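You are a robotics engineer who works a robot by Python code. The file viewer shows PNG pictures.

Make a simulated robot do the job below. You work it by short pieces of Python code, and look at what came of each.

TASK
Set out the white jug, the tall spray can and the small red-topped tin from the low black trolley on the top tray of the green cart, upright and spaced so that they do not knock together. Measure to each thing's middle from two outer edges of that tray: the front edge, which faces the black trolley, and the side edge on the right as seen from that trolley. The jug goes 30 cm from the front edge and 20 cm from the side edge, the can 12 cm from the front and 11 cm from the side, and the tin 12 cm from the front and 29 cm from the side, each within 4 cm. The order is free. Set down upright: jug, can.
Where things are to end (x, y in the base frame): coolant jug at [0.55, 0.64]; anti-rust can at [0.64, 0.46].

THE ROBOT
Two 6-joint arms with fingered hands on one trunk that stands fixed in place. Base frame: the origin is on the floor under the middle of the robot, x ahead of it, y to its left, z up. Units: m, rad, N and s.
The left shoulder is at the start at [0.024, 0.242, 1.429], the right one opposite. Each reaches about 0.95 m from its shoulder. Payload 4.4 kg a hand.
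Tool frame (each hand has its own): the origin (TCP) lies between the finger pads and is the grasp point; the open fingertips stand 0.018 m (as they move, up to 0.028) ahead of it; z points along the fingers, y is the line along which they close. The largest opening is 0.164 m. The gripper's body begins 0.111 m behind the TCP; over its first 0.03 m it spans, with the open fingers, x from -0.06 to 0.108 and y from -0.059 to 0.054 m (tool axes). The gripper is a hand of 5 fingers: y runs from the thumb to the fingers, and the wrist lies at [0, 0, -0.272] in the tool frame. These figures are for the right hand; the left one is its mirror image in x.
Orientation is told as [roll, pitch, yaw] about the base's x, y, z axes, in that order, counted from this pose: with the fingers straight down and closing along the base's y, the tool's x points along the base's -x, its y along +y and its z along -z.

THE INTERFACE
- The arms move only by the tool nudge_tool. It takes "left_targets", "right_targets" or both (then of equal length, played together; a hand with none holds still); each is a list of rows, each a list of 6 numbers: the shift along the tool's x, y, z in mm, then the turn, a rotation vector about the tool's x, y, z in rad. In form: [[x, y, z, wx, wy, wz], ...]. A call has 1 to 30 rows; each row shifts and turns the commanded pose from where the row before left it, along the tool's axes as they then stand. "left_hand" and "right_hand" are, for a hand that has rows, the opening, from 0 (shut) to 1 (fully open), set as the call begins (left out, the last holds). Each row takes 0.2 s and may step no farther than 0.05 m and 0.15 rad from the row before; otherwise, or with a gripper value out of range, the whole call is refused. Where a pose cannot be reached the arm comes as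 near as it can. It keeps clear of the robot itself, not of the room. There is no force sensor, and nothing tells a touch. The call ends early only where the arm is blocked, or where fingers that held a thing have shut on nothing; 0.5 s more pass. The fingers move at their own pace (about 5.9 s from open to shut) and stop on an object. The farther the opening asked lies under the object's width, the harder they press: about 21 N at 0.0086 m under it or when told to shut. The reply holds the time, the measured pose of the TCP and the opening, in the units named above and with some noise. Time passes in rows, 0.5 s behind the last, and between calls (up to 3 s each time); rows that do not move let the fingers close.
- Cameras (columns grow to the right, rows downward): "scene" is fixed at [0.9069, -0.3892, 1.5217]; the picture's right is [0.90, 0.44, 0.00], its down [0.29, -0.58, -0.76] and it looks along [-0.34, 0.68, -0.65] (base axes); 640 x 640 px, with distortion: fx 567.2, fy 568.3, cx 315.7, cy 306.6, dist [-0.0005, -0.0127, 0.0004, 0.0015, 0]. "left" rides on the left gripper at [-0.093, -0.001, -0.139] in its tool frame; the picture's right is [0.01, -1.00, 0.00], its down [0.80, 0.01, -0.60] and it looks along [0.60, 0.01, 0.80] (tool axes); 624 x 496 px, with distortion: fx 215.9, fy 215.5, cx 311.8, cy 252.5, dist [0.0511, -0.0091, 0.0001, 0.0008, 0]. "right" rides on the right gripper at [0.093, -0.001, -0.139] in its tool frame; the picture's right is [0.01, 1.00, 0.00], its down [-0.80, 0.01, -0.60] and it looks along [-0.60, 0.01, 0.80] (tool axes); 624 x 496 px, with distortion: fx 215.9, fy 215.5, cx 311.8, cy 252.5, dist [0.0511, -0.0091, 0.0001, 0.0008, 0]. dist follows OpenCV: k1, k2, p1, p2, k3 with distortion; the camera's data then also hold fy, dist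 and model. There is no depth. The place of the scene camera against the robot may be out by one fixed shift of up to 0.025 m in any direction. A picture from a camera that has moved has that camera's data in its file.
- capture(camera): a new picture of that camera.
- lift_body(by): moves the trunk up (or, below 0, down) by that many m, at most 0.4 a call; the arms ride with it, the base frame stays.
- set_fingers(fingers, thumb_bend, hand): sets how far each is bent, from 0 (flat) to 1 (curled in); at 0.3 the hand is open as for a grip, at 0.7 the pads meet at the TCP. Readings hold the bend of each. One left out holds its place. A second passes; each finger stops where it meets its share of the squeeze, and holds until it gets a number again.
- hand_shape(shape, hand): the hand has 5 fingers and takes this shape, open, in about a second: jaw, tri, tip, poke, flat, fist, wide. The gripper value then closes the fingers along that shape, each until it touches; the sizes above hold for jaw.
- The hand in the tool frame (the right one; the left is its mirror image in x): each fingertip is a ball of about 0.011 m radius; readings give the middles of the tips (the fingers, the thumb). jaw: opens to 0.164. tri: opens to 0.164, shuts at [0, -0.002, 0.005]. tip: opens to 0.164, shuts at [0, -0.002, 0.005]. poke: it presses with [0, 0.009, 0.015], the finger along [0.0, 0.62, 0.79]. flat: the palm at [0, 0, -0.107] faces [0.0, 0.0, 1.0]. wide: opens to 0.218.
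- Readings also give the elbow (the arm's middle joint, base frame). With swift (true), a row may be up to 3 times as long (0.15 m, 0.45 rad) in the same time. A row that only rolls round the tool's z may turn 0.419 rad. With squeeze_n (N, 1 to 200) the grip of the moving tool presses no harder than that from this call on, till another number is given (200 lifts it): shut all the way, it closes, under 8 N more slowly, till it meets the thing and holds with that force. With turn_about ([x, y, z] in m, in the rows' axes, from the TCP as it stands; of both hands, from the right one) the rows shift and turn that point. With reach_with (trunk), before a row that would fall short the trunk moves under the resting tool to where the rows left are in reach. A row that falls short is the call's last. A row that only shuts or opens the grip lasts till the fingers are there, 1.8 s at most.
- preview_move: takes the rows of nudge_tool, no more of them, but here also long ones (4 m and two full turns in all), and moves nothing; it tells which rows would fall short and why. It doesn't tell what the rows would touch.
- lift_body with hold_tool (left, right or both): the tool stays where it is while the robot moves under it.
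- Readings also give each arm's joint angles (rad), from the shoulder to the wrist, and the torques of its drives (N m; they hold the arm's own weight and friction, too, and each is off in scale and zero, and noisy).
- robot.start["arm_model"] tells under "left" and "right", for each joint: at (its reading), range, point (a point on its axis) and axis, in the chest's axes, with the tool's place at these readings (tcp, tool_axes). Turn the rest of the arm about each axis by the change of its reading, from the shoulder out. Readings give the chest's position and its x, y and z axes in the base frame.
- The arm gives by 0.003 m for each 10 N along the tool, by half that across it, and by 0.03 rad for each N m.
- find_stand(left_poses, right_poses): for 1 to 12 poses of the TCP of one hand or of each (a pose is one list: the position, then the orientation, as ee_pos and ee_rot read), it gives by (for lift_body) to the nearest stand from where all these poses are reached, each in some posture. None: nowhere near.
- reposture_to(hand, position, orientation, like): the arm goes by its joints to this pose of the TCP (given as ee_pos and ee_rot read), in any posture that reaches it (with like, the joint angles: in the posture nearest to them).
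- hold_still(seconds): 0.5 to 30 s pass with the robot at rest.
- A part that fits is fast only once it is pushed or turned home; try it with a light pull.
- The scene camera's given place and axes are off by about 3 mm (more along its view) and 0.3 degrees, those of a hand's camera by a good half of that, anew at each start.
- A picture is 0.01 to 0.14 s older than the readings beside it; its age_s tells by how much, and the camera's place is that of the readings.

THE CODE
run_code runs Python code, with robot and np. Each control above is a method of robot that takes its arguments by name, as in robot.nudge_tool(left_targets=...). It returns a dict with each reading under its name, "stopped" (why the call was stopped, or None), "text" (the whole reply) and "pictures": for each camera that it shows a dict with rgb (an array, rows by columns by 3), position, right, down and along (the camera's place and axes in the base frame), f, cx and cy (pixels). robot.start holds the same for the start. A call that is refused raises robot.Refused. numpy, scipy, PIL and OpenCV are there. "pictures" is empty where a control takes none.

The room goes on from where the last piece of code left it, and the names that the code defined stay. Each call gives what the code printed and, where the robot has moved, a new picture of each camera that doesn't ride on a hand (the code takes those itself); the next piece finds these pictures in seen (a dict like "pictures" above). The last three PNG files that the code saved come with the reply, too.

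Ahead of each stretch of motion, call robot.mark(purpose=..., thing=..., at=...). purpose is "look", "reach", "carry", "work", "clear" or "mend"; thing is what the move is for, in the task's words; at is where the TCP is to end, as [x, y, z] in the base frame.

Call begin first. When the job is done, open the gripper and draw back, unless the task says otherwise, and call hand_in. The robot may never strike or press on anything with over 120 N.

Request:
begin()

```text
The code runs in /workdir/runs/start0.
t: 0.0
left_ee_pos: [0.3968, 0.5561, 1.2014]
left_ee_rot: [-0.002, 0.003, 0.0]
left_grip_width: 0.164
left_shape: jaw
left_bend: [0.3, 0.3]
left_fingertips: [[-0.0434, 0.0928, 0.0063], [-0.0135, 0.0924, 0.0058], [0.0138, 0.0927, 0.0055], [0.0424, 0.093, 0.0055], [0.0004, -0.0977, 0.0029]]
left_joint angles: [0.126, 1.593, 0.0, 1.752, -1.525, 1.681, -1.351]
left_joint torques: [10.87, 21.98, -0.17, -1.84, -0.24, -0.07, 0.0]
left_elbow: [0.0644, 0.5945, 1.4428]
right_ee_pos: [0.6628, -0.2415, 0.9593]
right_ee_rot: [-0.001, 0.003, -0.001]
right_grip_width: 0.1637
right_shape: jaw
right_bend: [0.3, 0.3]
right_fingertips: [[0.0437, 0.0927, 0.0071], [0.0133, 0.0933, 0.0072], [-0.0147, 0.093, 0.0073], [-0.0433, 0.0931, 0.0071], [0.0004, -0.0959, 0.0047]]
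right_joint angles: [0.883, 0.209, 0.0, 0.805, 0.243, -1.66, -1.475]
right_joint torques: [22.78, 5.42, 0.03, 9.3, 0.28, 0.13, -0.23]
right_elbow: [0.3282, -0.2698, 1.2352]
trunk travel left (down, up): [-0.681, 0.061]
chest position: [0.0089, 0.0038, 1.4266]
chest axes: [[1.0, 0.0, -0.007], [0.0, 1.0, -0.0028], [0.007, 0.0028, 1.0]]
at 0 s; pictures: scene
```

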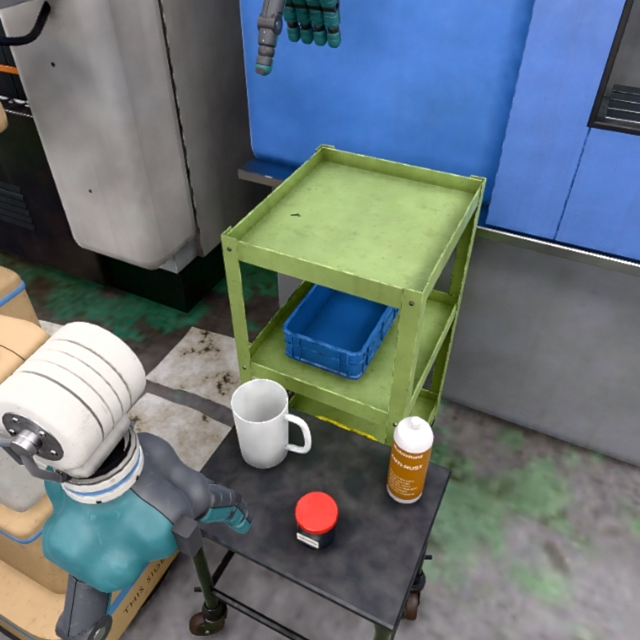

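```python
import cv2, json
from PIL import Image
s=robot.start
print(s.keys())
print(s['arm_model'])
P0={'scene':s['pictures']['scene']}
for c in ['left','right']:
    r=robot.capture(camera=c); P0[c]=r['pictures'][c]
for c,p in P0.items():
    print(c,{k:v for k,v in p.items() if k!='rgb'})
def sv(p,name,k=2,box=None):
    im=Image.fromarray(p['rgb'] if isinstance(p,dict) else p)
    if box: im=im.crop(box)
    im.resize((int(im.width*k),int(im.height*k)),Image.BICUBIC).save(name)
for c in P0: sv(P0[c],c+'.png')
```

```text
dict_keys(['stopped', 'text', 't', 'left_ee_pos', 'left_ee_rot', 'left_grip_width', 'left_shape', 'left_bend', 'left_fingertips', 'left_joint angles', 'left_joint torques', 'left_elbow', 'right_ee_pos', 'right_ee_rot', 'right_grip_width', 'right_shape', 'right_bend', 'right_fingertips', 'right_joint angles', 'right_joint torques', 'right_elbow', 'trunk travel left (down, up)', 'chest position', 'chest axes', 'pictures', 'arm_model'])
{'left': {'at': [0.12549, 1.59401, 0.0, 1.75266, -1.52542, 1.68145, -1.35088], 'range': [[-1.15192, 2.96706], [-0.40143, 2.56563], [0.0, 0.0], [0.03491, 2.51327], [-2.86234, 2.86234], [-2.00713, 2.00713], [-3.00197, 3.00197]], 'point': [[0.0112, 0.1664, 0.0016], [0.0139, 0.2384, 0.002], [0.0175, 0.3443, 0.005], [0.0565, 0.5905, 0.0158], [0.1643, 0.5979, 0.0297], [0.3793, 0.5496, 0.056], [0.3798, 0.5498, 0.001]], 'axis': [[0.0018, -0.9545, -0.2982], [0.9914, -0.0373, 0.1256], [0.0, 0.0, 0.0], [0.1265, 0.0237, -0.9917], [-0.9689, 0.2175, -0.1184], [0.2184, 0.9758, 0.0053], [-0.0091, -0.0034, 1.0]], 'slides': [False, False, False, False, False, False, False], 'tcp': [0.3818, 0.5505, -0.216], 'tool_axes': [[-1.0, 0.0003, -0.0091], [0.0003, 1.0, 0.0034], [0.0091, 0.0034, -1.0]]}, 'right': {'at': [0.88349, 0.20874, 0.0, 0.80442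, 0.24278, -1.65981, -1.47498], 'range': [[-1.15192, 2.96706], [-0.40143, 2.56563], [0.0, 0.0], [0.03491, 2.51327], [-2.86234, 2.86234], [-2.00713, 2.00713], [-3.00197, 3.00197]], 'point': [[0.0112, -0.1744, 0.0007], [0.0276, -0.2441, 0.008], [0.1097, -0.2545, -0.0584], [0.3206, -0.2717, -0.1905], [0.4278, -0.2688, -0.2097], [0.6476, -0.2476, -0.1873], [0.6482, -0.2474, -0.2423]], 'axis': [[-0.0018, -0.9562, 0.2929], [-0.6299, -0.2264, -0.7429], [0.0, 0.0, 0.0], [0.069, -0.9691, 0.2368], [0.9903, 0.0952, 0.101], [0.096, -0.9954, -0.0026], [0.0119, 0.0037, -0.9999]], 'slides': [False, False, False, False, False, False, False], 'tcp': [0.6508, -0.2466, -0.4593], 'tool_axes': [[-0.9999, -0.0002, -0.0119], [-0.0002, 1.0, 0.0037], [0.0119, 0.0037, -0.9999]]}}
scene {'position': array([ 0.9069, -0.3892,  1.5217]), 'right': array([0.8968, 0.4424, 0.    ]), 'down': array([ 0.2885, -0.5847, -0.7582]), 'along': array([-0.3355,  0.68  , -0.652 ]), 'f': 567.2, 'cx': 315.7, 'cy': 306.6, 'fy': 568.3, 'dist': array([-0.0005, -0.0127,  0.0004,  0.0015,  0.    ]), 'model': 'radial', 'age_s': 0.087}
left {'position': array([0.4888, 0.5558, 1.341 ]), 'right': array([-0.0118, -0.9999,  0.0033]), 'down': array([-0.7995,  0.0114,  0.6006]), 'along': array([-0.6006,  0.0045, -0.7995]), 'f': 215.9, 'cx': 311.8, 'cy': 252.5, 'fy': 215.5, 'dist': array([ 0.0511, -0.0091,  0.0001,  0.0008,  0.    ]), 'model': 'radial', 'age_s': 0.051}
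right {'position': array([ 0.5692, -0.2427,  1.0987]), 'right': array([-0.0118,  0.9999, -0.0016]), 'down': array([0.8018, 0.0105, 0.5976]), 'along': array([ 0.5975,  0.0057, -0.8018]), 'f': 215.9, 'cx': 311.8, 'cy': 252.5, 'fy': 215.5, 'dist': array([ 0.0511, -0.0091,  0.0001,  0.0008,  0.    ]), 'model': 'radial', 'age_s': 0.042}
at 0 s; pictures: scene.png, left.png, right.png
```

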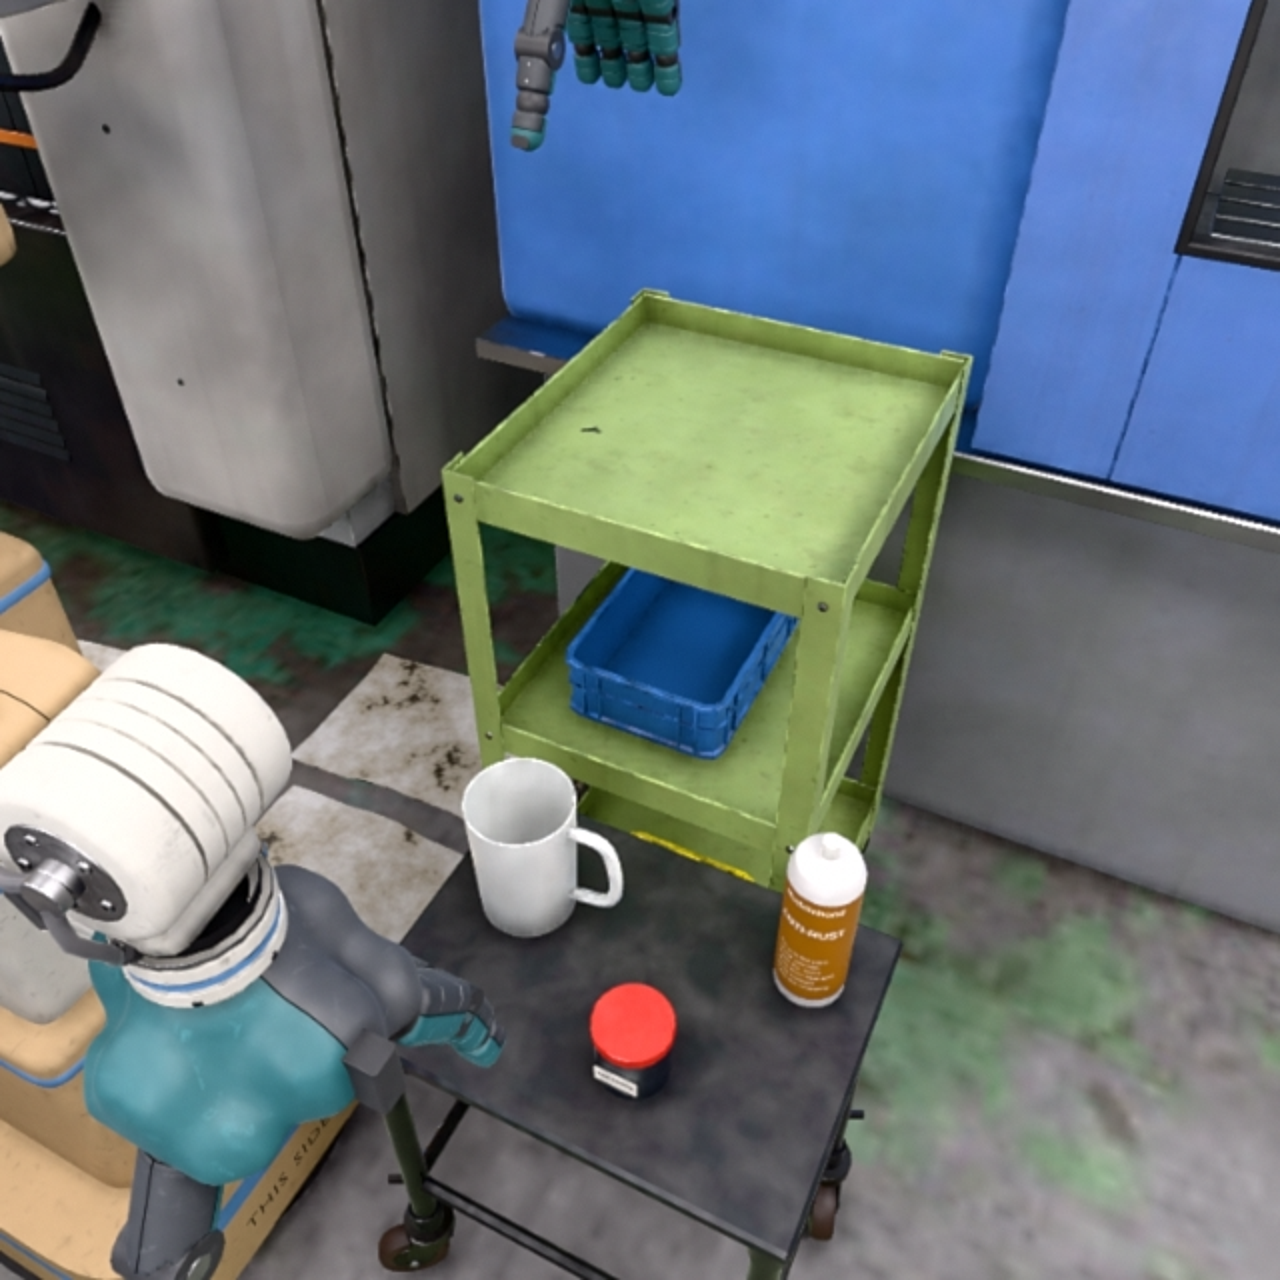

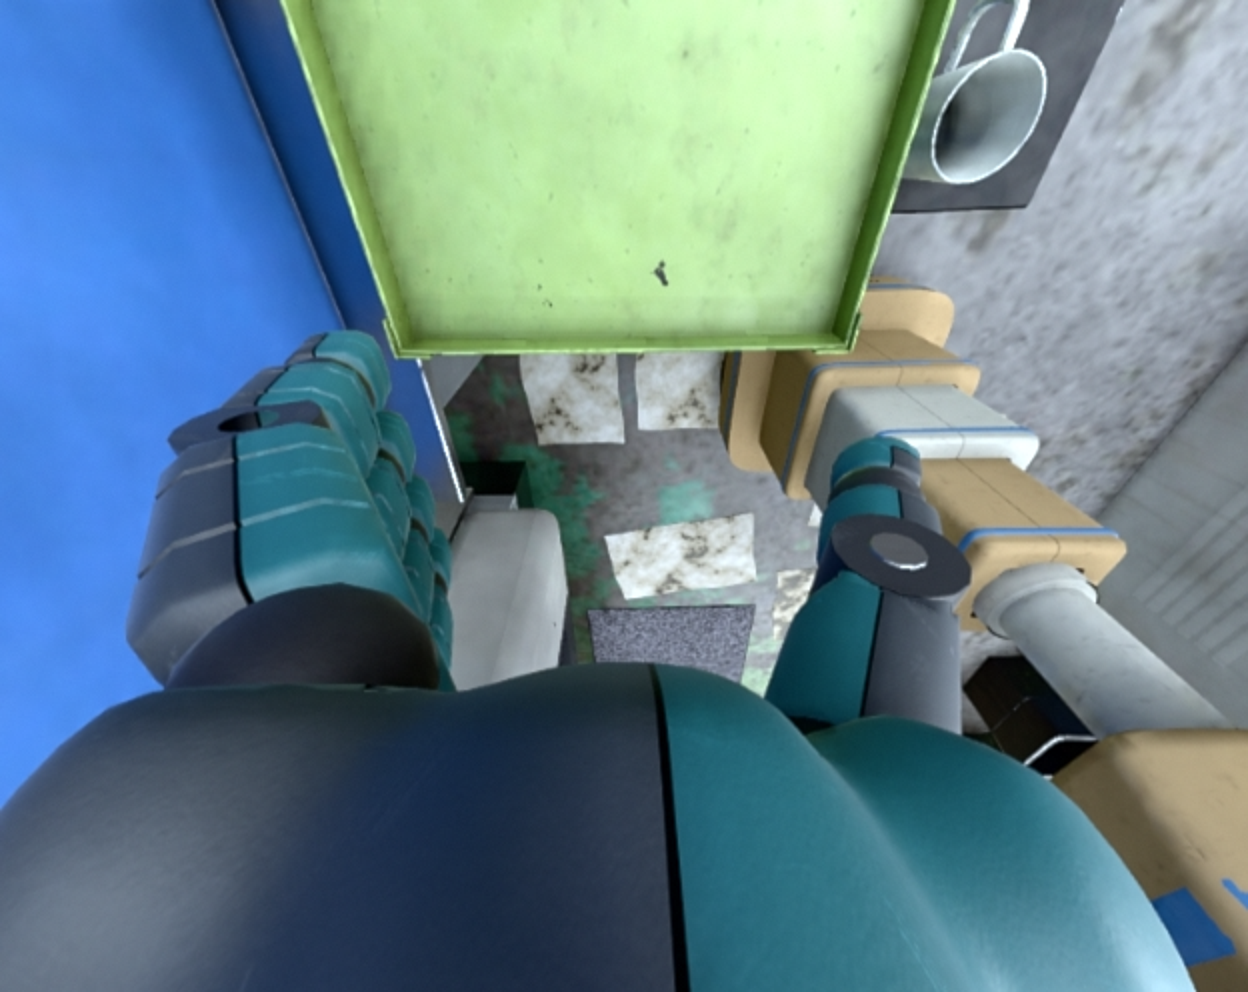

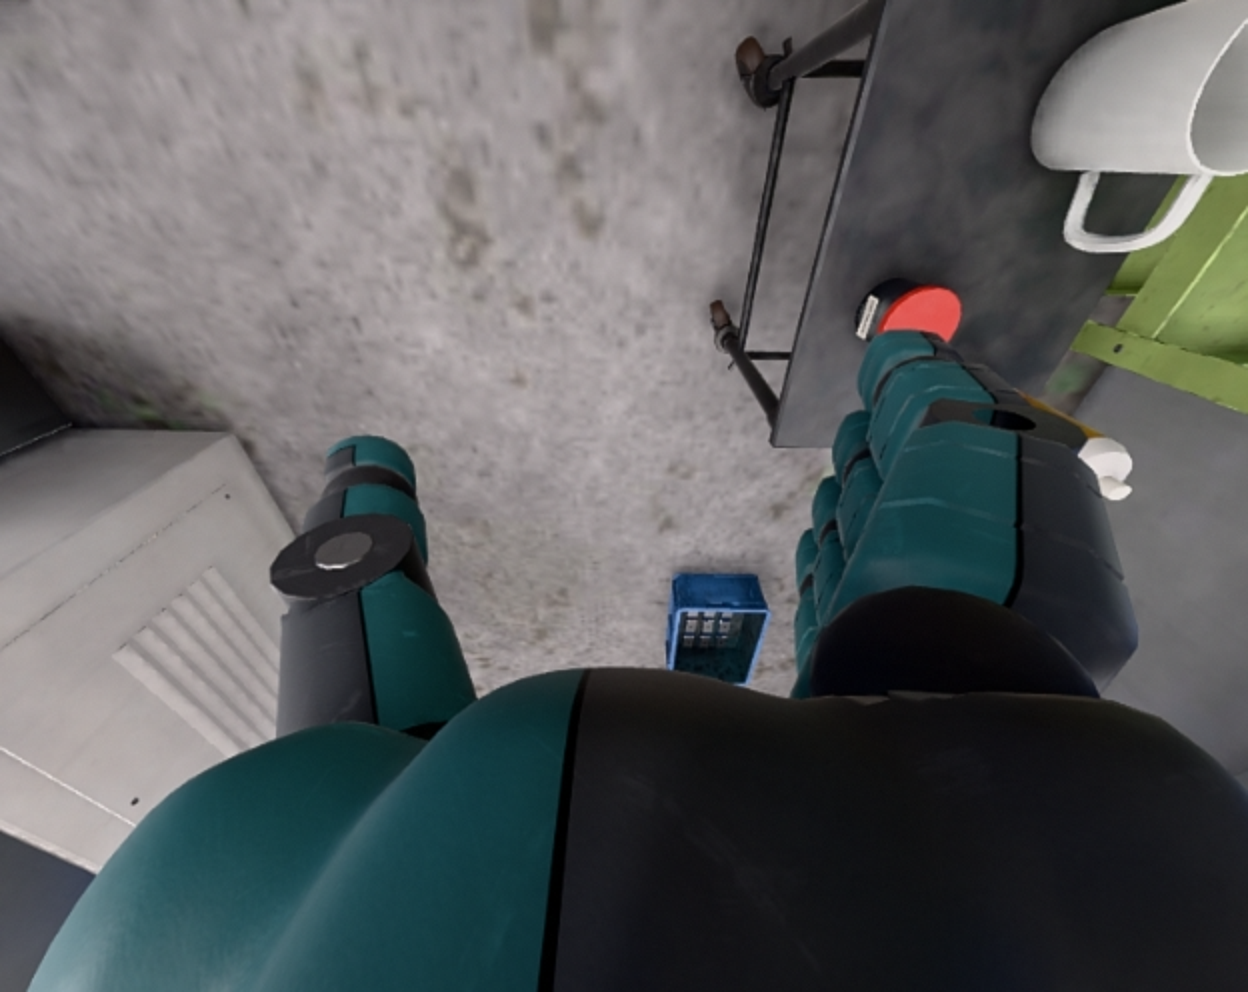

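```python
def Kd(p): return np.array([[p['f'],0,p['cx']],[0,p['fy'],p['cy']],[0,0,1]]),np.array(p['dist'],float)
def Rc(p): return np.array([p['right'],p['down'],p['along']]).T
def ray(p,uv):
    K,d=Kd(p)
    n=cv2.undistortPointsIter(np.array([[uv]],float),K,d,None,None,(3,100,1e-9))[0,0]
    v=Rc(p)@np.array([n[0],n[1],1]); return np.array(p['position']),v/np.linalg.norm(v)
def proj(p,X):
    K,d=Kd(p); X=np.atleast_2d(X).astype(float)
    Xc=(X-p['position'])@Rc(p)
    return cv2.projectPoints(Xc,np.zeros(3),np.zeros(3),K,d)[0][:,0]
def tri(*obs):
    A=np.zeros((3,3));b=np.zeros(3);rs=[]
    for p,uv in obs:
        o,v=ray(p,uv);M=np.eye(3)-np.outer(v,v);A+=M;b+=M@o;rs.append((o,M))
    X=np.linalg.solve(A,b)
    return X,[round(float(np.linalg.norm(M@(X-o))),4) for o,M in rs]
def onz(p,uv,z):
    o,v=ray(p,uv);return o+v*(z-o[2])/v[2]
from PIL import ImageDraw
def zoom(p,box,k,name=None,pts=None,step=10):
    im=Image.fromarray(p['rgb']).crop(box); im=im.resize((im.width*k,im.height*k),Image.BICUBIC)
    d=ImageDraw.Draw(im)
    for u in range((box[0]//step+1)*step,box[2],step):
        x=(u-box[0]+.5)*k; d.line([x,0,x,6],fill='yellow'); d.text((x-8,7),str(u),fill='yellow')
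    for v in range((box[1]//step+1)*step,box[3],step):
        y=(v-box[1]+.5)*k; d.line([0,y,6,y],fill='yellow'); d.text((8,y-5),str(v),fill='yellow')
    if pts is not None:
        for u,v in pts:
            x=(u-box[0]+.5)*k;y=(v-box[1]+.5)*k; d.ellipse([x-1,y-1,x+1,y+1],fill='magenta')
    if name: im.save(name)
    return im
h=lambda u,v:((u+.5)/2-.5,(v+.5)/2-.5)
S,L,R=P0['scene'],P0['left'],P0['right']
np.set_printoptions(precision=4,suppress=True)
print('tray c1',tri((S,h(444,470)),(L,h(853,351))))
print('tray c2',tri((S,h(645,290)),(L,h(397,357))))
print('mark',tri((S,h(592,430)),(L,h(661,272))))
print('trolley far corner(x max,y min)',tri((S,h(787,1258)),(R,h(773,446))))
print('tin top',tri((S,h(633,1023)),(R,h(921,319))))
print('jug top',tri((S,h(520,800)),(L,h(990,117))))
print('can nozzle',tri((S,h(831,843)),(R,h(1117,491))))
zoom(S,(215,360,455,570),5,'a.png')
zoom(R,(410,0,624,270),4,'b.png')
zoom(L,(410,0,580,190),6,'c.png')
```

```text
tray c1 (array([0.3518, 0.3404, 0.9251]), [0.0028, 0.0028])
tray c2 (array([0.3551, 0.7673, 0.9298]), [0.0013, 0.0013])
mark (array([0.4151, 0.5199, 0.8879]), [0.0033, 0.0033])
trolley far corner(x max,y min) (array([ 0.863 , -0.0297,  0.5623]), [0.0027, 0.0027])
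tin top (array([0.6832, 0.0644, 0.621 ]), [0.0035, 0.0035])
jug top (array([0.5207, 0.1706, 0.7189]), [0.0034, 0.0034])
can nozzle (array([0.7962, 0.2076, 0.7644]), [0.0044, 0.0044])
at 0 s; pictures: a.png, b.png, c.png
```

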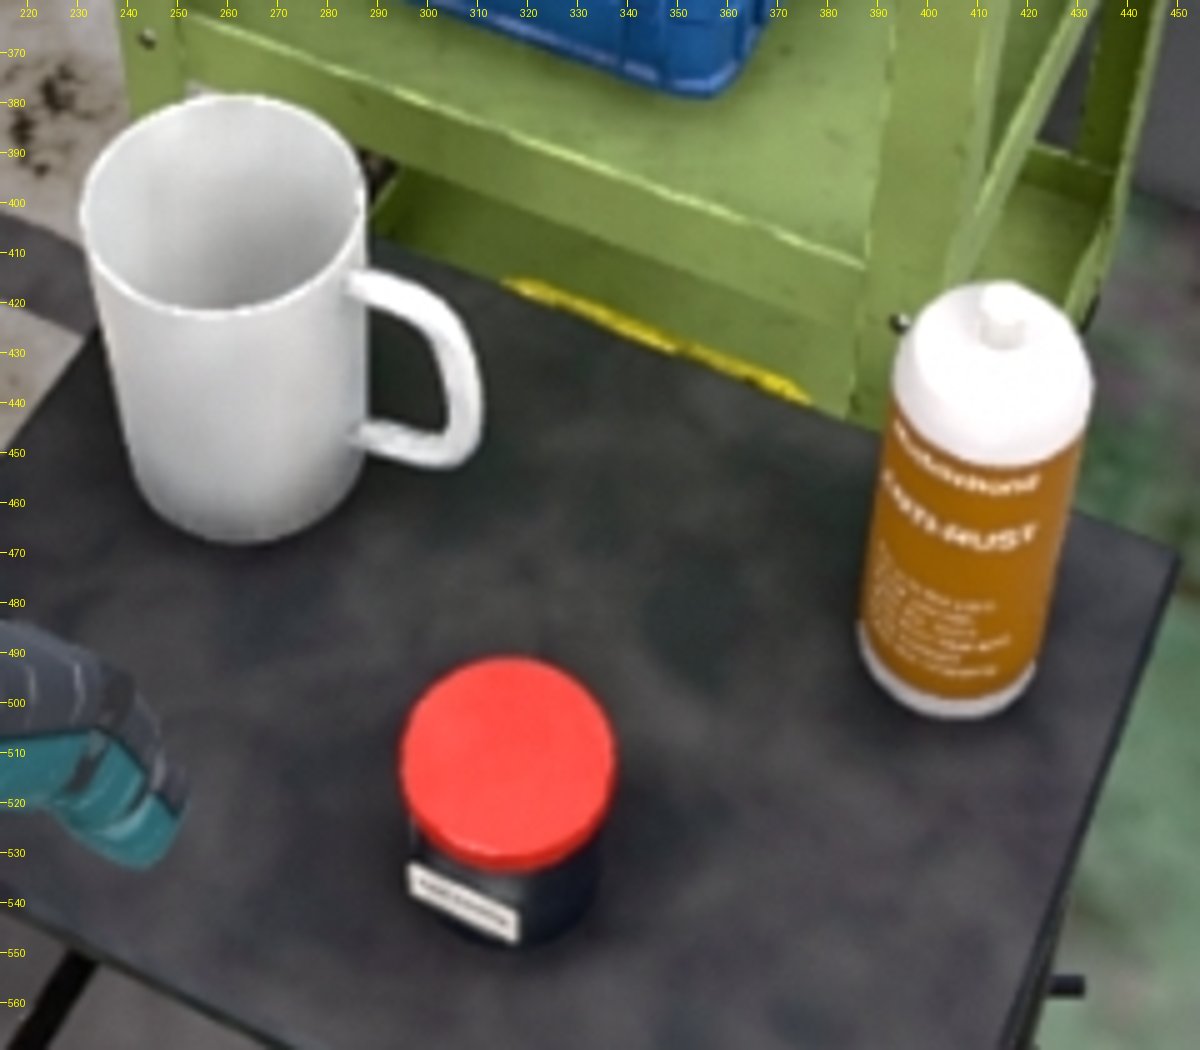

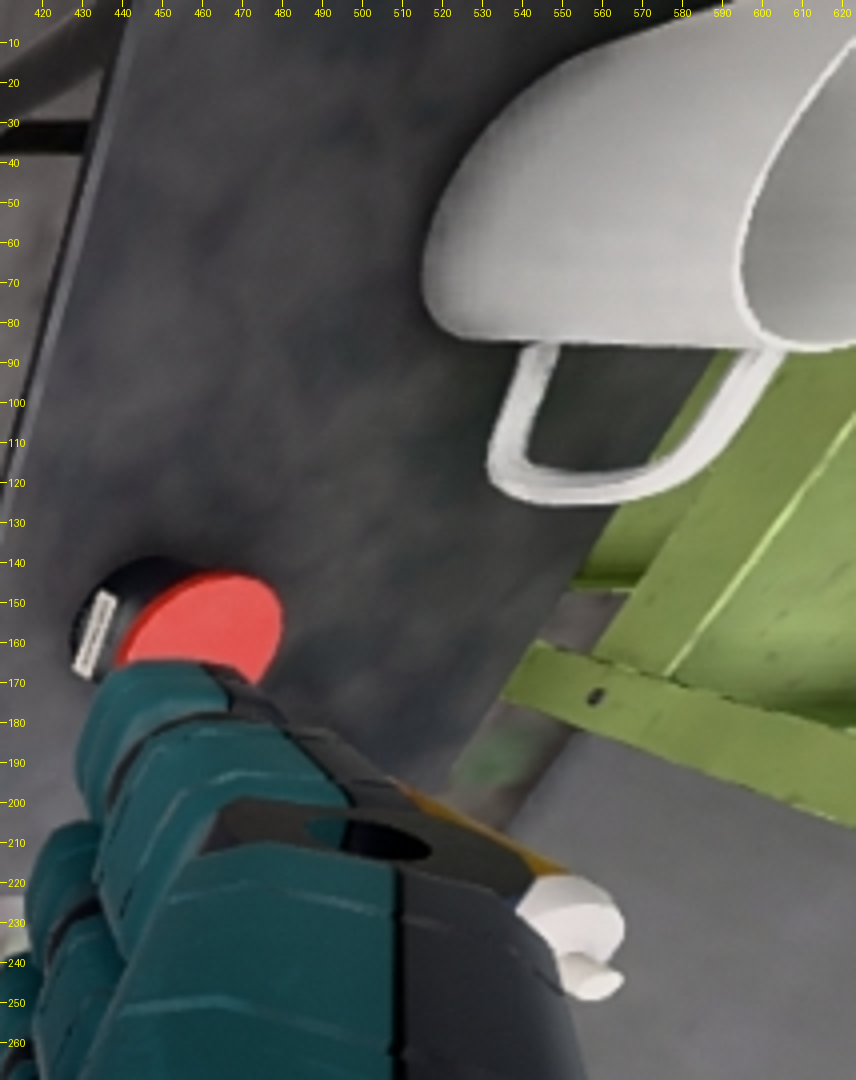

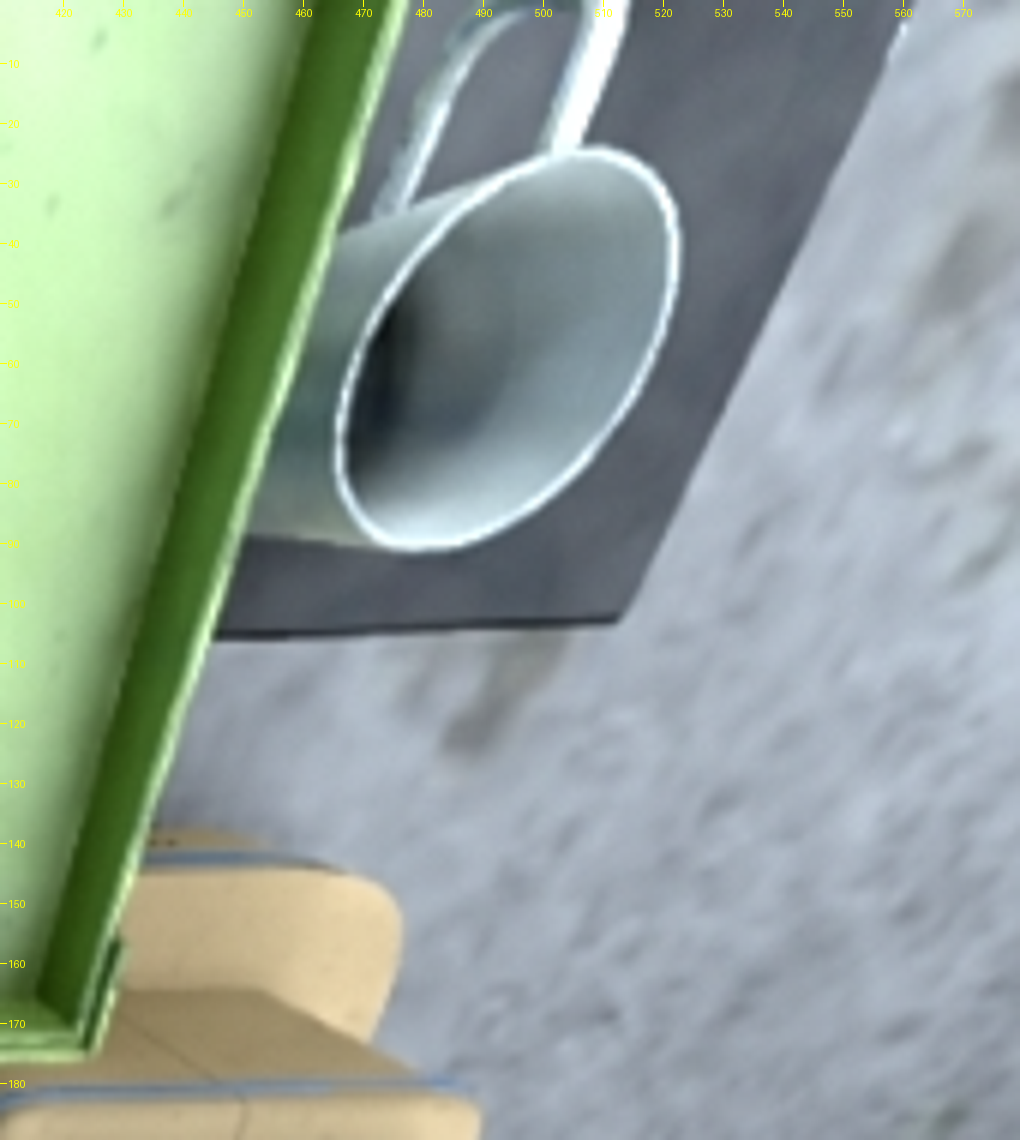

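```python
from scipy.spatial.transform import Rotation as Ro
R0=np.diag([-1.,1,-1])
def rmat(rpy): return Ro.from_euler('xyz',rpy).as_matrix()@R0
def rpy(M): return Ro.from_matrix(M@R0.T).as_euler('xyz')
def tips(st,hd): return np.array(st[hd+'_ee_pos'])+np.array(st[hd+'_fingertips'])@rmat(st[hd+'_ee_rot']).T
tl=proj(S,tips(s,'left'));tr=proj(S,tips(s,'right'));print(tl,tr)
zoom(S,(245,10,355,90),10,'a.png',tl)
zoom(S,(210,130,500,320),5,'b.png')
zoom(L,(170,110,450,190),5,'c.png')
```

```text
[[337.32    46.0229]
 [323.0404  43.6742]
 [310.3746  41.562 ]
 [297.3327  39.5626]
 [266.8674  70.8763]] [[179.7009 493.8635]
 [202.6402 504.6511]
 [223.9874 515.5511]
 [246.676  526.5714]
 [ 88.7496 688.493 ]]
at 0 s; pictures: a.png, b.png, c.png
```

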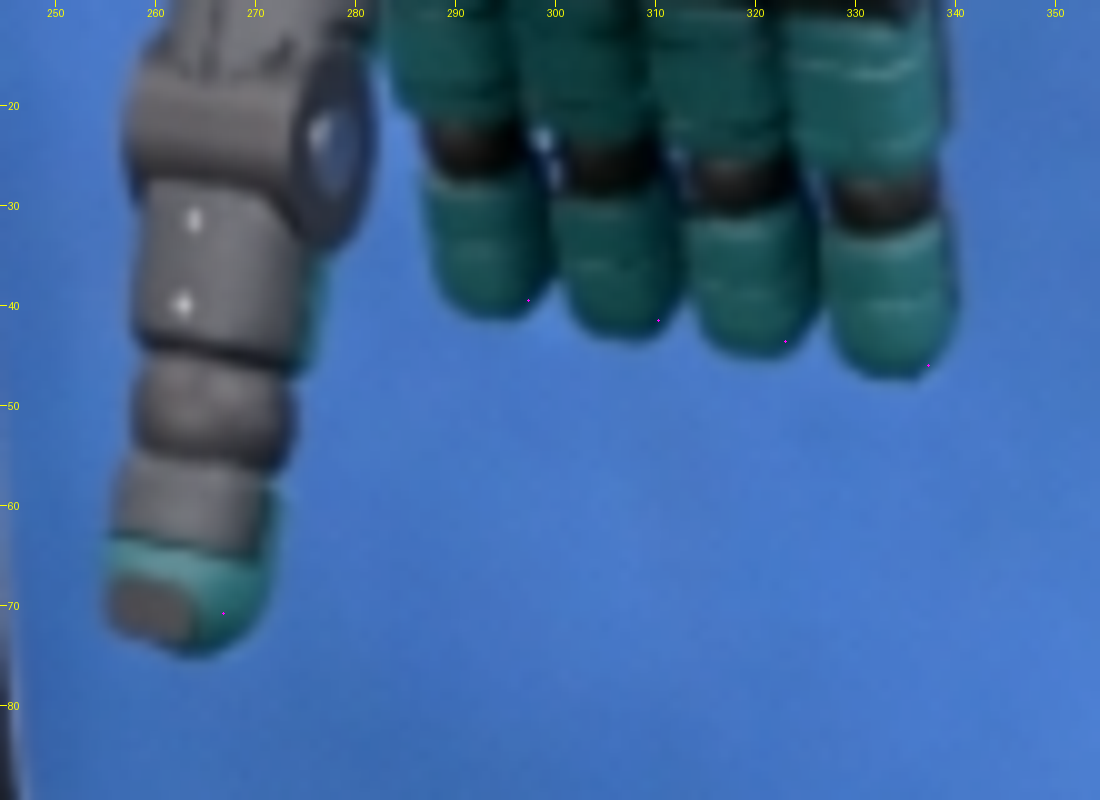

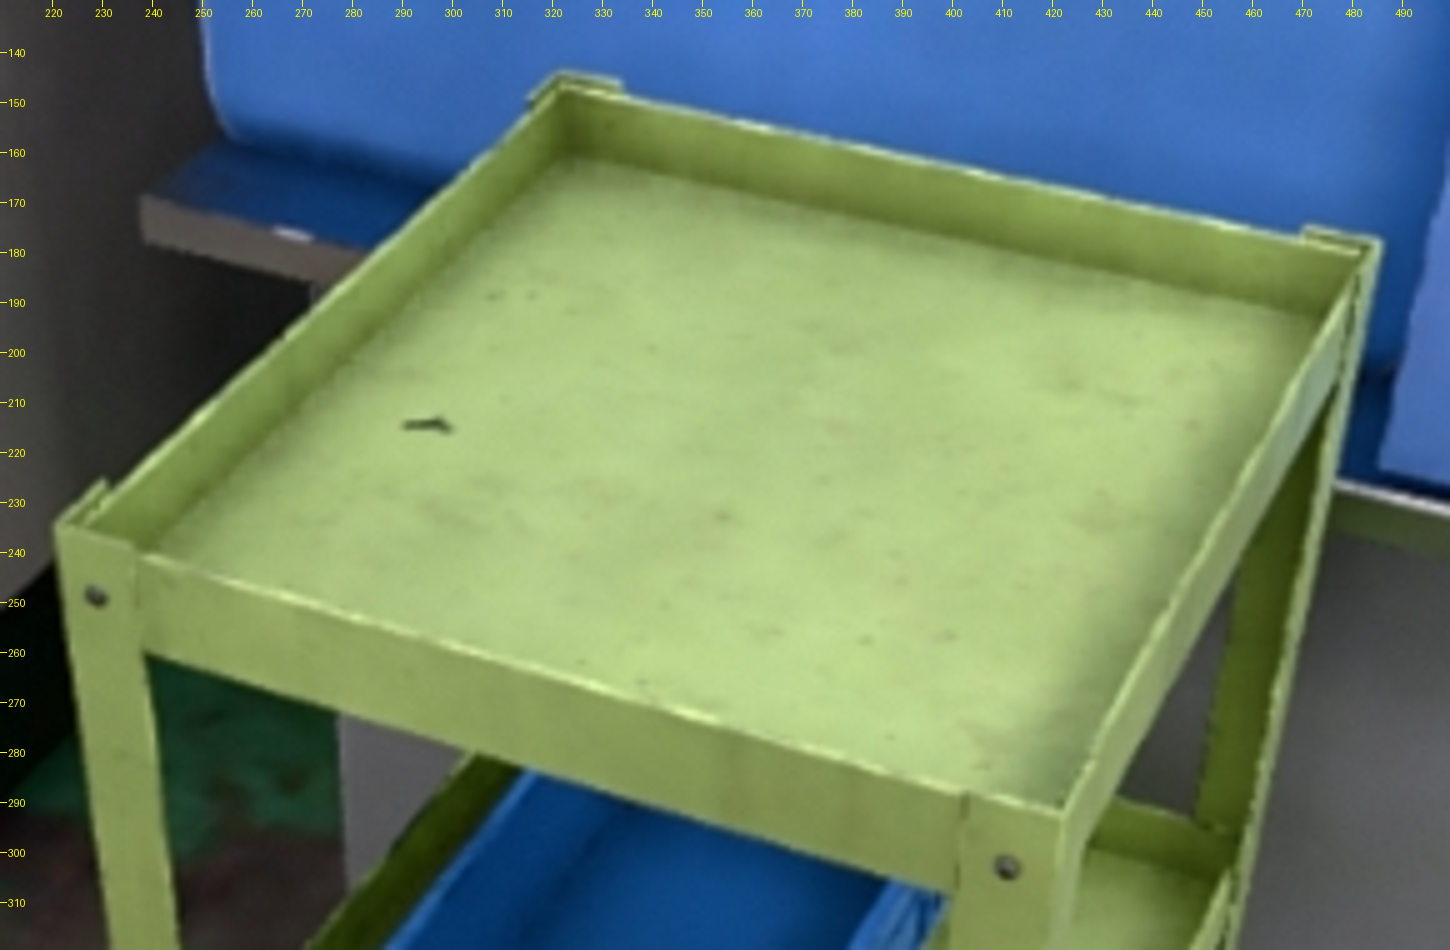

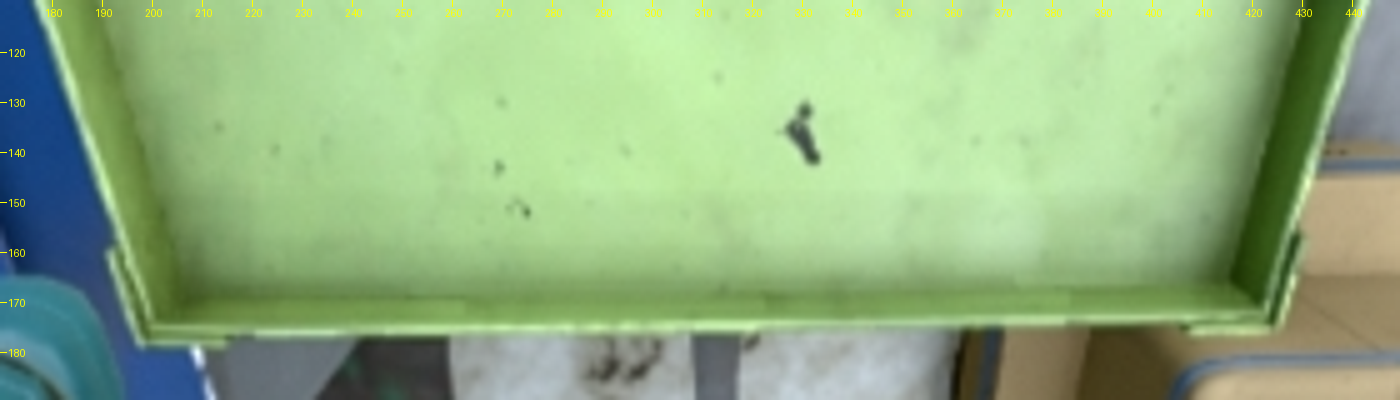

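```python
from scipy.optimize import least_squares
def adj(p,dp,dr=(0,0,0)):
    q=dict(p);q['position']=np.array(p['position'])+dp;M=Ro.from_rotvec(dr).as_matrix()
    for k in['right','down','along']:q[k]=M@p[k]
    return q
za=lambda x,y:(215+x/5-.5,360+y/5-.5)
zb=lambda x,y:(410+x/4-.5,y/4-.5)
zc=lambda x,y:(410+x/6-.5,y/6-.5)
rimS=[za(*q) for q in[(80,212),(235,94),(368,200),(215,319),(120,135),(330,130),(320,283),(115,282)]]
rimL=[zc(*q) for q in[(598,144),(682,250),(420,551),(335,440),(460,207),(380,312),(640,385),(540,500)]]
rimR=[zb(*q) for q in[(733,270),(815,351),(762,160),(810,85),(755,330)]]
botS=[za(*q) for q in[(240,543),(160,512),(320,518)]]
botR=[zb(*q) for q in[(422,270),(445,185),(500,110),(440,326)]]
tinS=[za(*q) for q in[(401,760),(510,657),(615,758),(435,685),(585,688),(508,857)]]
tinR=[zb(*q) for q in[(283,620),(240,572),(270,665),(270,585)]]
pairs=[((220.5,234.3),L,(425.3,175.5)),((321.5,143.8),L,(197.5,179)),((290.5,214.7),L,(332.3,141.5)),((299,215.3),L,(330.3,131)),((315.7,188.6),L,(269.2,143)),((308,188.8),L,(274,151.5)),(h(787,1258),R,h(773,446)),(za(900,322),R,zb(597,696))]
TL=tips(s,'left');TR=tips(s,'right')
obsT=np.array([(333.5,41.3),(319.6,39.3),(306.8,37.3),(293.6,35.3),(263.3,67.5)])
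def res(x,ret=False):
    S2=adj(S,x[0:3],x[3:6]);L2=adj(L,[0,0,0],x[6:9]);R2=adj(R,[0,0,0],x[9:12])
    r=list(x[0:3]/0.012)+list(x[3:6]/0.004)+list(x[6:12]/0.003)
    r+=list((proj(S2,TL)-obsT).ravel()/1.5)
    r+=list((proj(S2,TR[3])[0]-[242,522.5])/3)
    for a,p,b in pairs:
        q=L2 if p is L else R2
        X,_=tri((S2,a),(q,b)); r+=list(proj(S2,X)[0]-a)+list(proj(q,X)[0]-b)
    jx,jy,jz,jr,tx,ty,tz,trr=x[12:20]
    for c,pts in[(S2,rimS),(L2,rimL),(R2,rimR)]:
        for uv in pts: r.append((np.linalg.norm(onz(c,uv,jz)[:2]-[jx,jy])-jr)/0.002)
    for c,pts in[(S2,tinS),(R2,tinR)]:
        for uv in pts: r.append((np.linalg.norm(onz(c,uv,tz)[:2]-[tx,ty])-trr)/0.002)
    if ret: return S2,L2,R2
    return np.array(r)
x0=np.r_[np.zeros(12),.52,.17,.72,.05,.683,.064,.62,.04]
o=least_squares(res,x0);print(o.x,o.cost);print(np.round(o.fun,1))
S2,L2,R2=res(o.x,True);SD=o.x[:6].copy()
for a,p,b in pairs: print(tri((S2,a),(L2 if p is L else R2,b)))
print('nozzle',tri((S2,za(1003,297)),(R2,zb(598,985))))
```

```text
[ 0.0068 -0.0008 -0.0033 -0.0035  0.0009 -0.0009  0.0009  0.0007 -0.0014
  0.0024 -0.0007 -0.0015  0.5207  0.1687  0.7089  0.0521  0.6902  0.0607
  0.6266  0.0365] 4.505590252512595
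[ 0.6 -0.1 -0.3 -0.9  0.2 -0.2  0.3  0.2 -0.5  0.8 -0.2 -0.5  0.4  0.2
  0.2  0.   0.3  0.   0.4  0.   0.  -0.7  0.1 -0.8  0.1  0.   0.   0.1
 -0.5 -0.1 -0.4 -0.5  0.1  0.   0.   0.1  0.  -0.   0.   0.  -0.1 -0.
 -0.1 -0.1  0.1  0.   0.   0.1  0.1 -0.5 -0.3 -0.   0.   0.2  0.3 -0.1
 -0.   0.5  0.6  0.2  0.2 -0.3  0.1 -0.6  0.2  0.3  0.   0.2 -0.1 -0.7
 -0.2 -0.6 -0.2 -0.2  0.6  0.5 -0.5 -0.   0.2 -0.1 -0.1  0.   0.  -0.3
  0.2  0.2 -0.1]
(array([0.3512, 0.3405, 0.9184]), [0.0002, 0.0002])
(array([0.3523, 0.7764, 0.9188]), [0.0011, 0.0011])
(array([0.4065, 0.5166, 0.8788]), [0.0003, 0.0003])
(array([0.4241, 0.5213, 0.8795]), [0.0001, 0.0001])
(array([0.406 , 0.6375, 0.8801]), [0.0002, 0.0002])
(array([0.3907, 0.6301, 0.8795]), [0.0003, 0.0003])
(array([ 0.8689, -0.0283,  0.5525]), [0.0006, 0.0006])
(array([0.7342, 0.3422, 0.5576]), [0.0005, 0.0005])
nozzle (array([0.8001, 0.2092, 0.7629]), [0.0014, 0.0014])
at 0 s; pictures: none, as the robot has not moved
```

```python
zt=lambda x,y:(210+x/5-.5,130+y/5-.5)
for n,q in [('FR post',(1064,815)),('BR post',(1381,241)),('BR rim',(1360,254)),('front rim',(600,686)),('front rim',(200,571)),('front rim',(940,787)),('right rim',(1160,620)),('right rim',(1280,395))]:
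    print(n,onz(S2,zt(*q),0.918))
ZT=0.552
for uv in botS: X=onz(S2,uv,ZT);print('jug bot',X,np.linalg.norm(X[:2]-o.x[12:14]))
for uv in botR: X=onz(R2,uv,ZT);print('jug botR',X,np.linalg.norm(X[:2]-o.x[12:14]))
print('trolley',onz(S2,za(1180,552),ZT),onz(L2,zc(620,620),ZT),onz(S2,za(0,445),ZT),onz(S2,za(500,285),ZT))
print('handle top root',tri((S2,za(350,285)),(L2,zc(562,152))))
print('handle low corner',tri((S2,za(458,452)),(R2,zb(508,476))))
print('handle up corner',tri((S2,za(440,315)),(R2,zb(690,455))))
def circ(c,z,r,n=40):
    a=np.linspace(0,2*np.pi,n,endpoint=False);return np.c_[c[0]+r*np.cos(a),c[1]+r*np.sin(a),np.full(n,z)]
JUG=o.x[12:14].copy();TIN=o.x[16:18].copy();CAN=np.array([.800,.209])
pts=np.r_[circ(JUG,.709,.052),circ(JUG,ZT,.05),circ(TIN,.6266,.0365),circ(TIN,ZT,.035),circ(CAN,ZT,.033),circ(CAN,.70,.033),circ(CAN,.73,.033)]
zoom(S,(215,360,455,570),5,'a.png',proj(S2,pts))
zoom(R,(410,0,624,270),4,'b.png',proj(R2,pts))
```

```text
FR post [0.7493 0.3424 0.918 ]
BR post [0.7497 0.7823 0.918 ]
BR rim [0.7443 0.7666 0.918 ]
front rim [0.5803 0.3393 0.918 ]
front rim [0.4165 0.3384 0.918 ]
front rim [0.7072 0.3383 0.918 ]
right rim [0.7456 0.4642 0.918 ]
right rim [0.7438 0.6363 0.918 ]
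jug bot [0.5377 0.1323 0.552 ] 0.040189885366473554
jug bot [0.5021 0.1305 0.552 ] 0.042536806749908944
jug bot [0.5603 0.1561 0.552 ] 0.04156956627432127
jug botR [0.542 0.135 0.552] 0.039841352404411515
jug botR [0.5137 0.1283 0.552 ] 0.041022107871971226
jug botR [0.4909 0.1375 0.552 ] 0.04320597809127115
jug botR [0.5623 0.1553 0.552 ] 0.04364275476511526
trolley [0.8693 0.2908 0.552 ] [ 0.4331 -0.0304  0.552 ] [0.4275 0.1289 0.552 ] [0.5734 0.2904 0.552 ]
handle top root (array([0.5741, 0.1665, 0.6937]), [0.0003, 0.0003])
handle low corner (array([0.6171, 0.1667, 0.6198]), [0.0009, 0.0009])
handle up corner (array([0.605 , 0.1779, 0.6819]), [0.0008, 0.0008])
at 0 s; pictures: a.png, b.png
```

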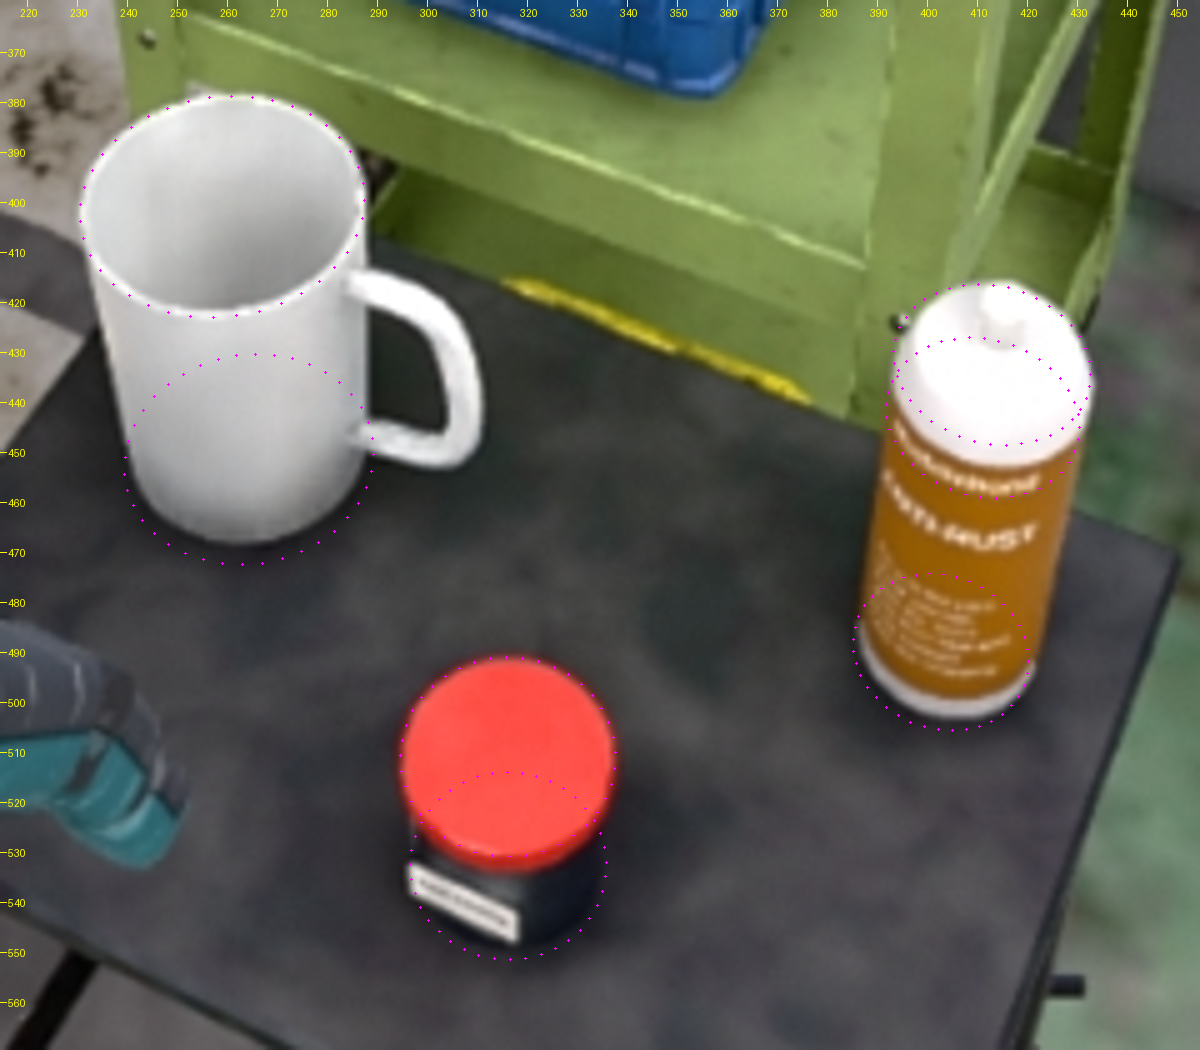

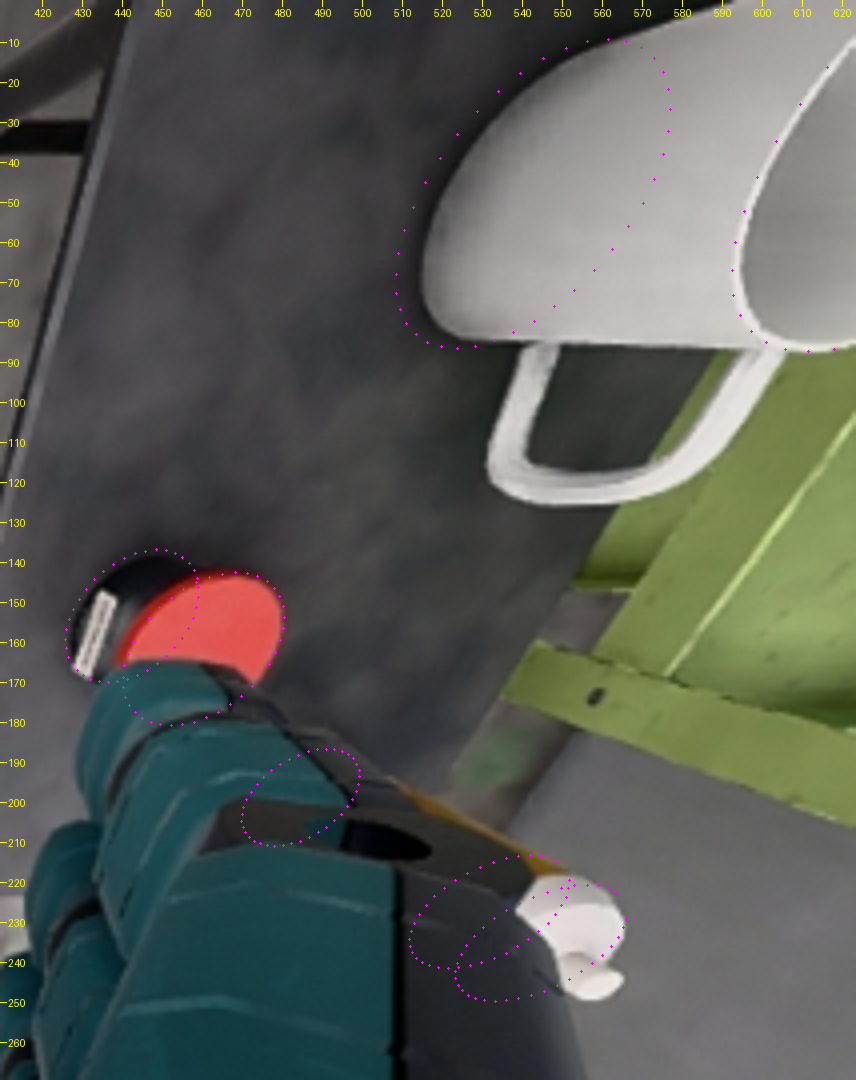

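```python
ZT=0.555;ZF=0.879
CAN=np.array([.801,.210])
def fs(hd,poses):
    try:
        r=robot.find_stand(**{hd+'_poses':[list(map(float,p)) for p in poses]});return r['text']
    except robot.Refused as e: return 'REF '+str(e)
G={'jug':([*JUG,.665],[.547,.64,.99]),'can':([*CAN,.685],[.64,.46,1.01]),'tin':([*TIN,.60],[.46,.46,.925])}
for hd in['left','right']:
  for n,(a,b) in G.items():
    print(hd,n,'pick',fs(hd,[a+[0,0,0]]));print('   place',fs(hd,[b+[0,0,0]]));print('   both',fs(hd,[a+[0,0,0],b+[0,0,0],[b[0],b[1],b[2]+.08,0,0,0]]))
```

```text
left jug pick by: -0.2
   place by: None
   both by: None
left can pick by: None
   place by: None
   both by: None
left tin pick by: None
   place by: 0.0
   both by: None
right jug pick by: None
   place by: None
   both by: None
right can pick by: None
   place by: None
   both by: None
right tin pick by: None
   place by: None
   both by: None
at 0 s; pictures: scene
```

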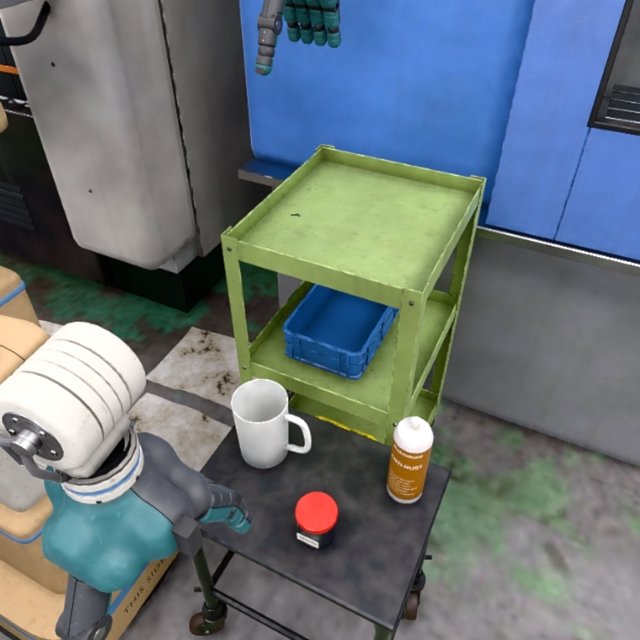

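```python
def ori(az,tilt): return Ro.from_euler('z',az,degrees=True).as_matrix()@Ro.from_euler('y',-tilt,degrees=True).as_matrix()@R0
for n,(a,b) in G.items():
  for tilt in[20,35,50,65,80]:
    print(n,tilt,'pick',[fs('left',[a+list(rpy(ori(az,tilt)))])[4:] for az in(-20,0,20)],'place',[fs('left',[b+list(rpy(ori(az,tilt))),[b[0],b[1],b[2]+.08]+list(rpy(ori(az,tilt)))])[4:] for az in(0,20,40)])
```

```text
jug 20 pick ['-0.2', '-0.1', 'None'] place ['-0.1', '-0.1', '-0.1']
jug 35 pick ['-0.2', '0.0', 'None'] place ['-0.1', '-0.1', '0.0']
jug 50 pick ['-0.2', 'None', 'None'] place ['-0.1', '0.0', '0.0']
jug 65 pick ['-0.2', 'None', 'None'] place ['-0.1', '0.0', '0.0']
jug 80 pick ['-0.3', 'None', 'None'] place ['-0.1', '-0.1', '0.0']
can 20 pick ['-0.6', '-0.5', '-0.5'] place ['-0.1', '-0.1', '-0.1']
can 35 pick ['-0.6', '-0.6', '-0.6'] place ['0.0', '0.0', '0.0']
can 50 pick ['-0.5', '-0.5', '-0.5'] place ['0.0', '0.0', '0.0']
can 65 pick ['-0.5', '-0.4', '-0.5'] place ['0.0', '0.0', '0.0']
can 80 pick ['-0.5', '-0.5', '-0.5'] place ['0.0', '0.0', '-0.1']
tin 20 pick ['-0.5', '-0.5', '-0.5'] place ['0.0', '0.0', '0.0']
tin 35 pick ['-0.4', 'None', 'None'] place ['0.0', '0.0', '0.0']
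tin 50 pick ['-0.5', 'None', 'None'] place ['0.0', '0.0', '0.0']
tin 65 pick ['None', 'None', 'None'] place ['0.0', '0.0', '0.0']
tin 80 pick ['-0.3', 'None', 'None'] place ['0.0', '0.0', '0.0']
at 0 s; pictures: scene
```

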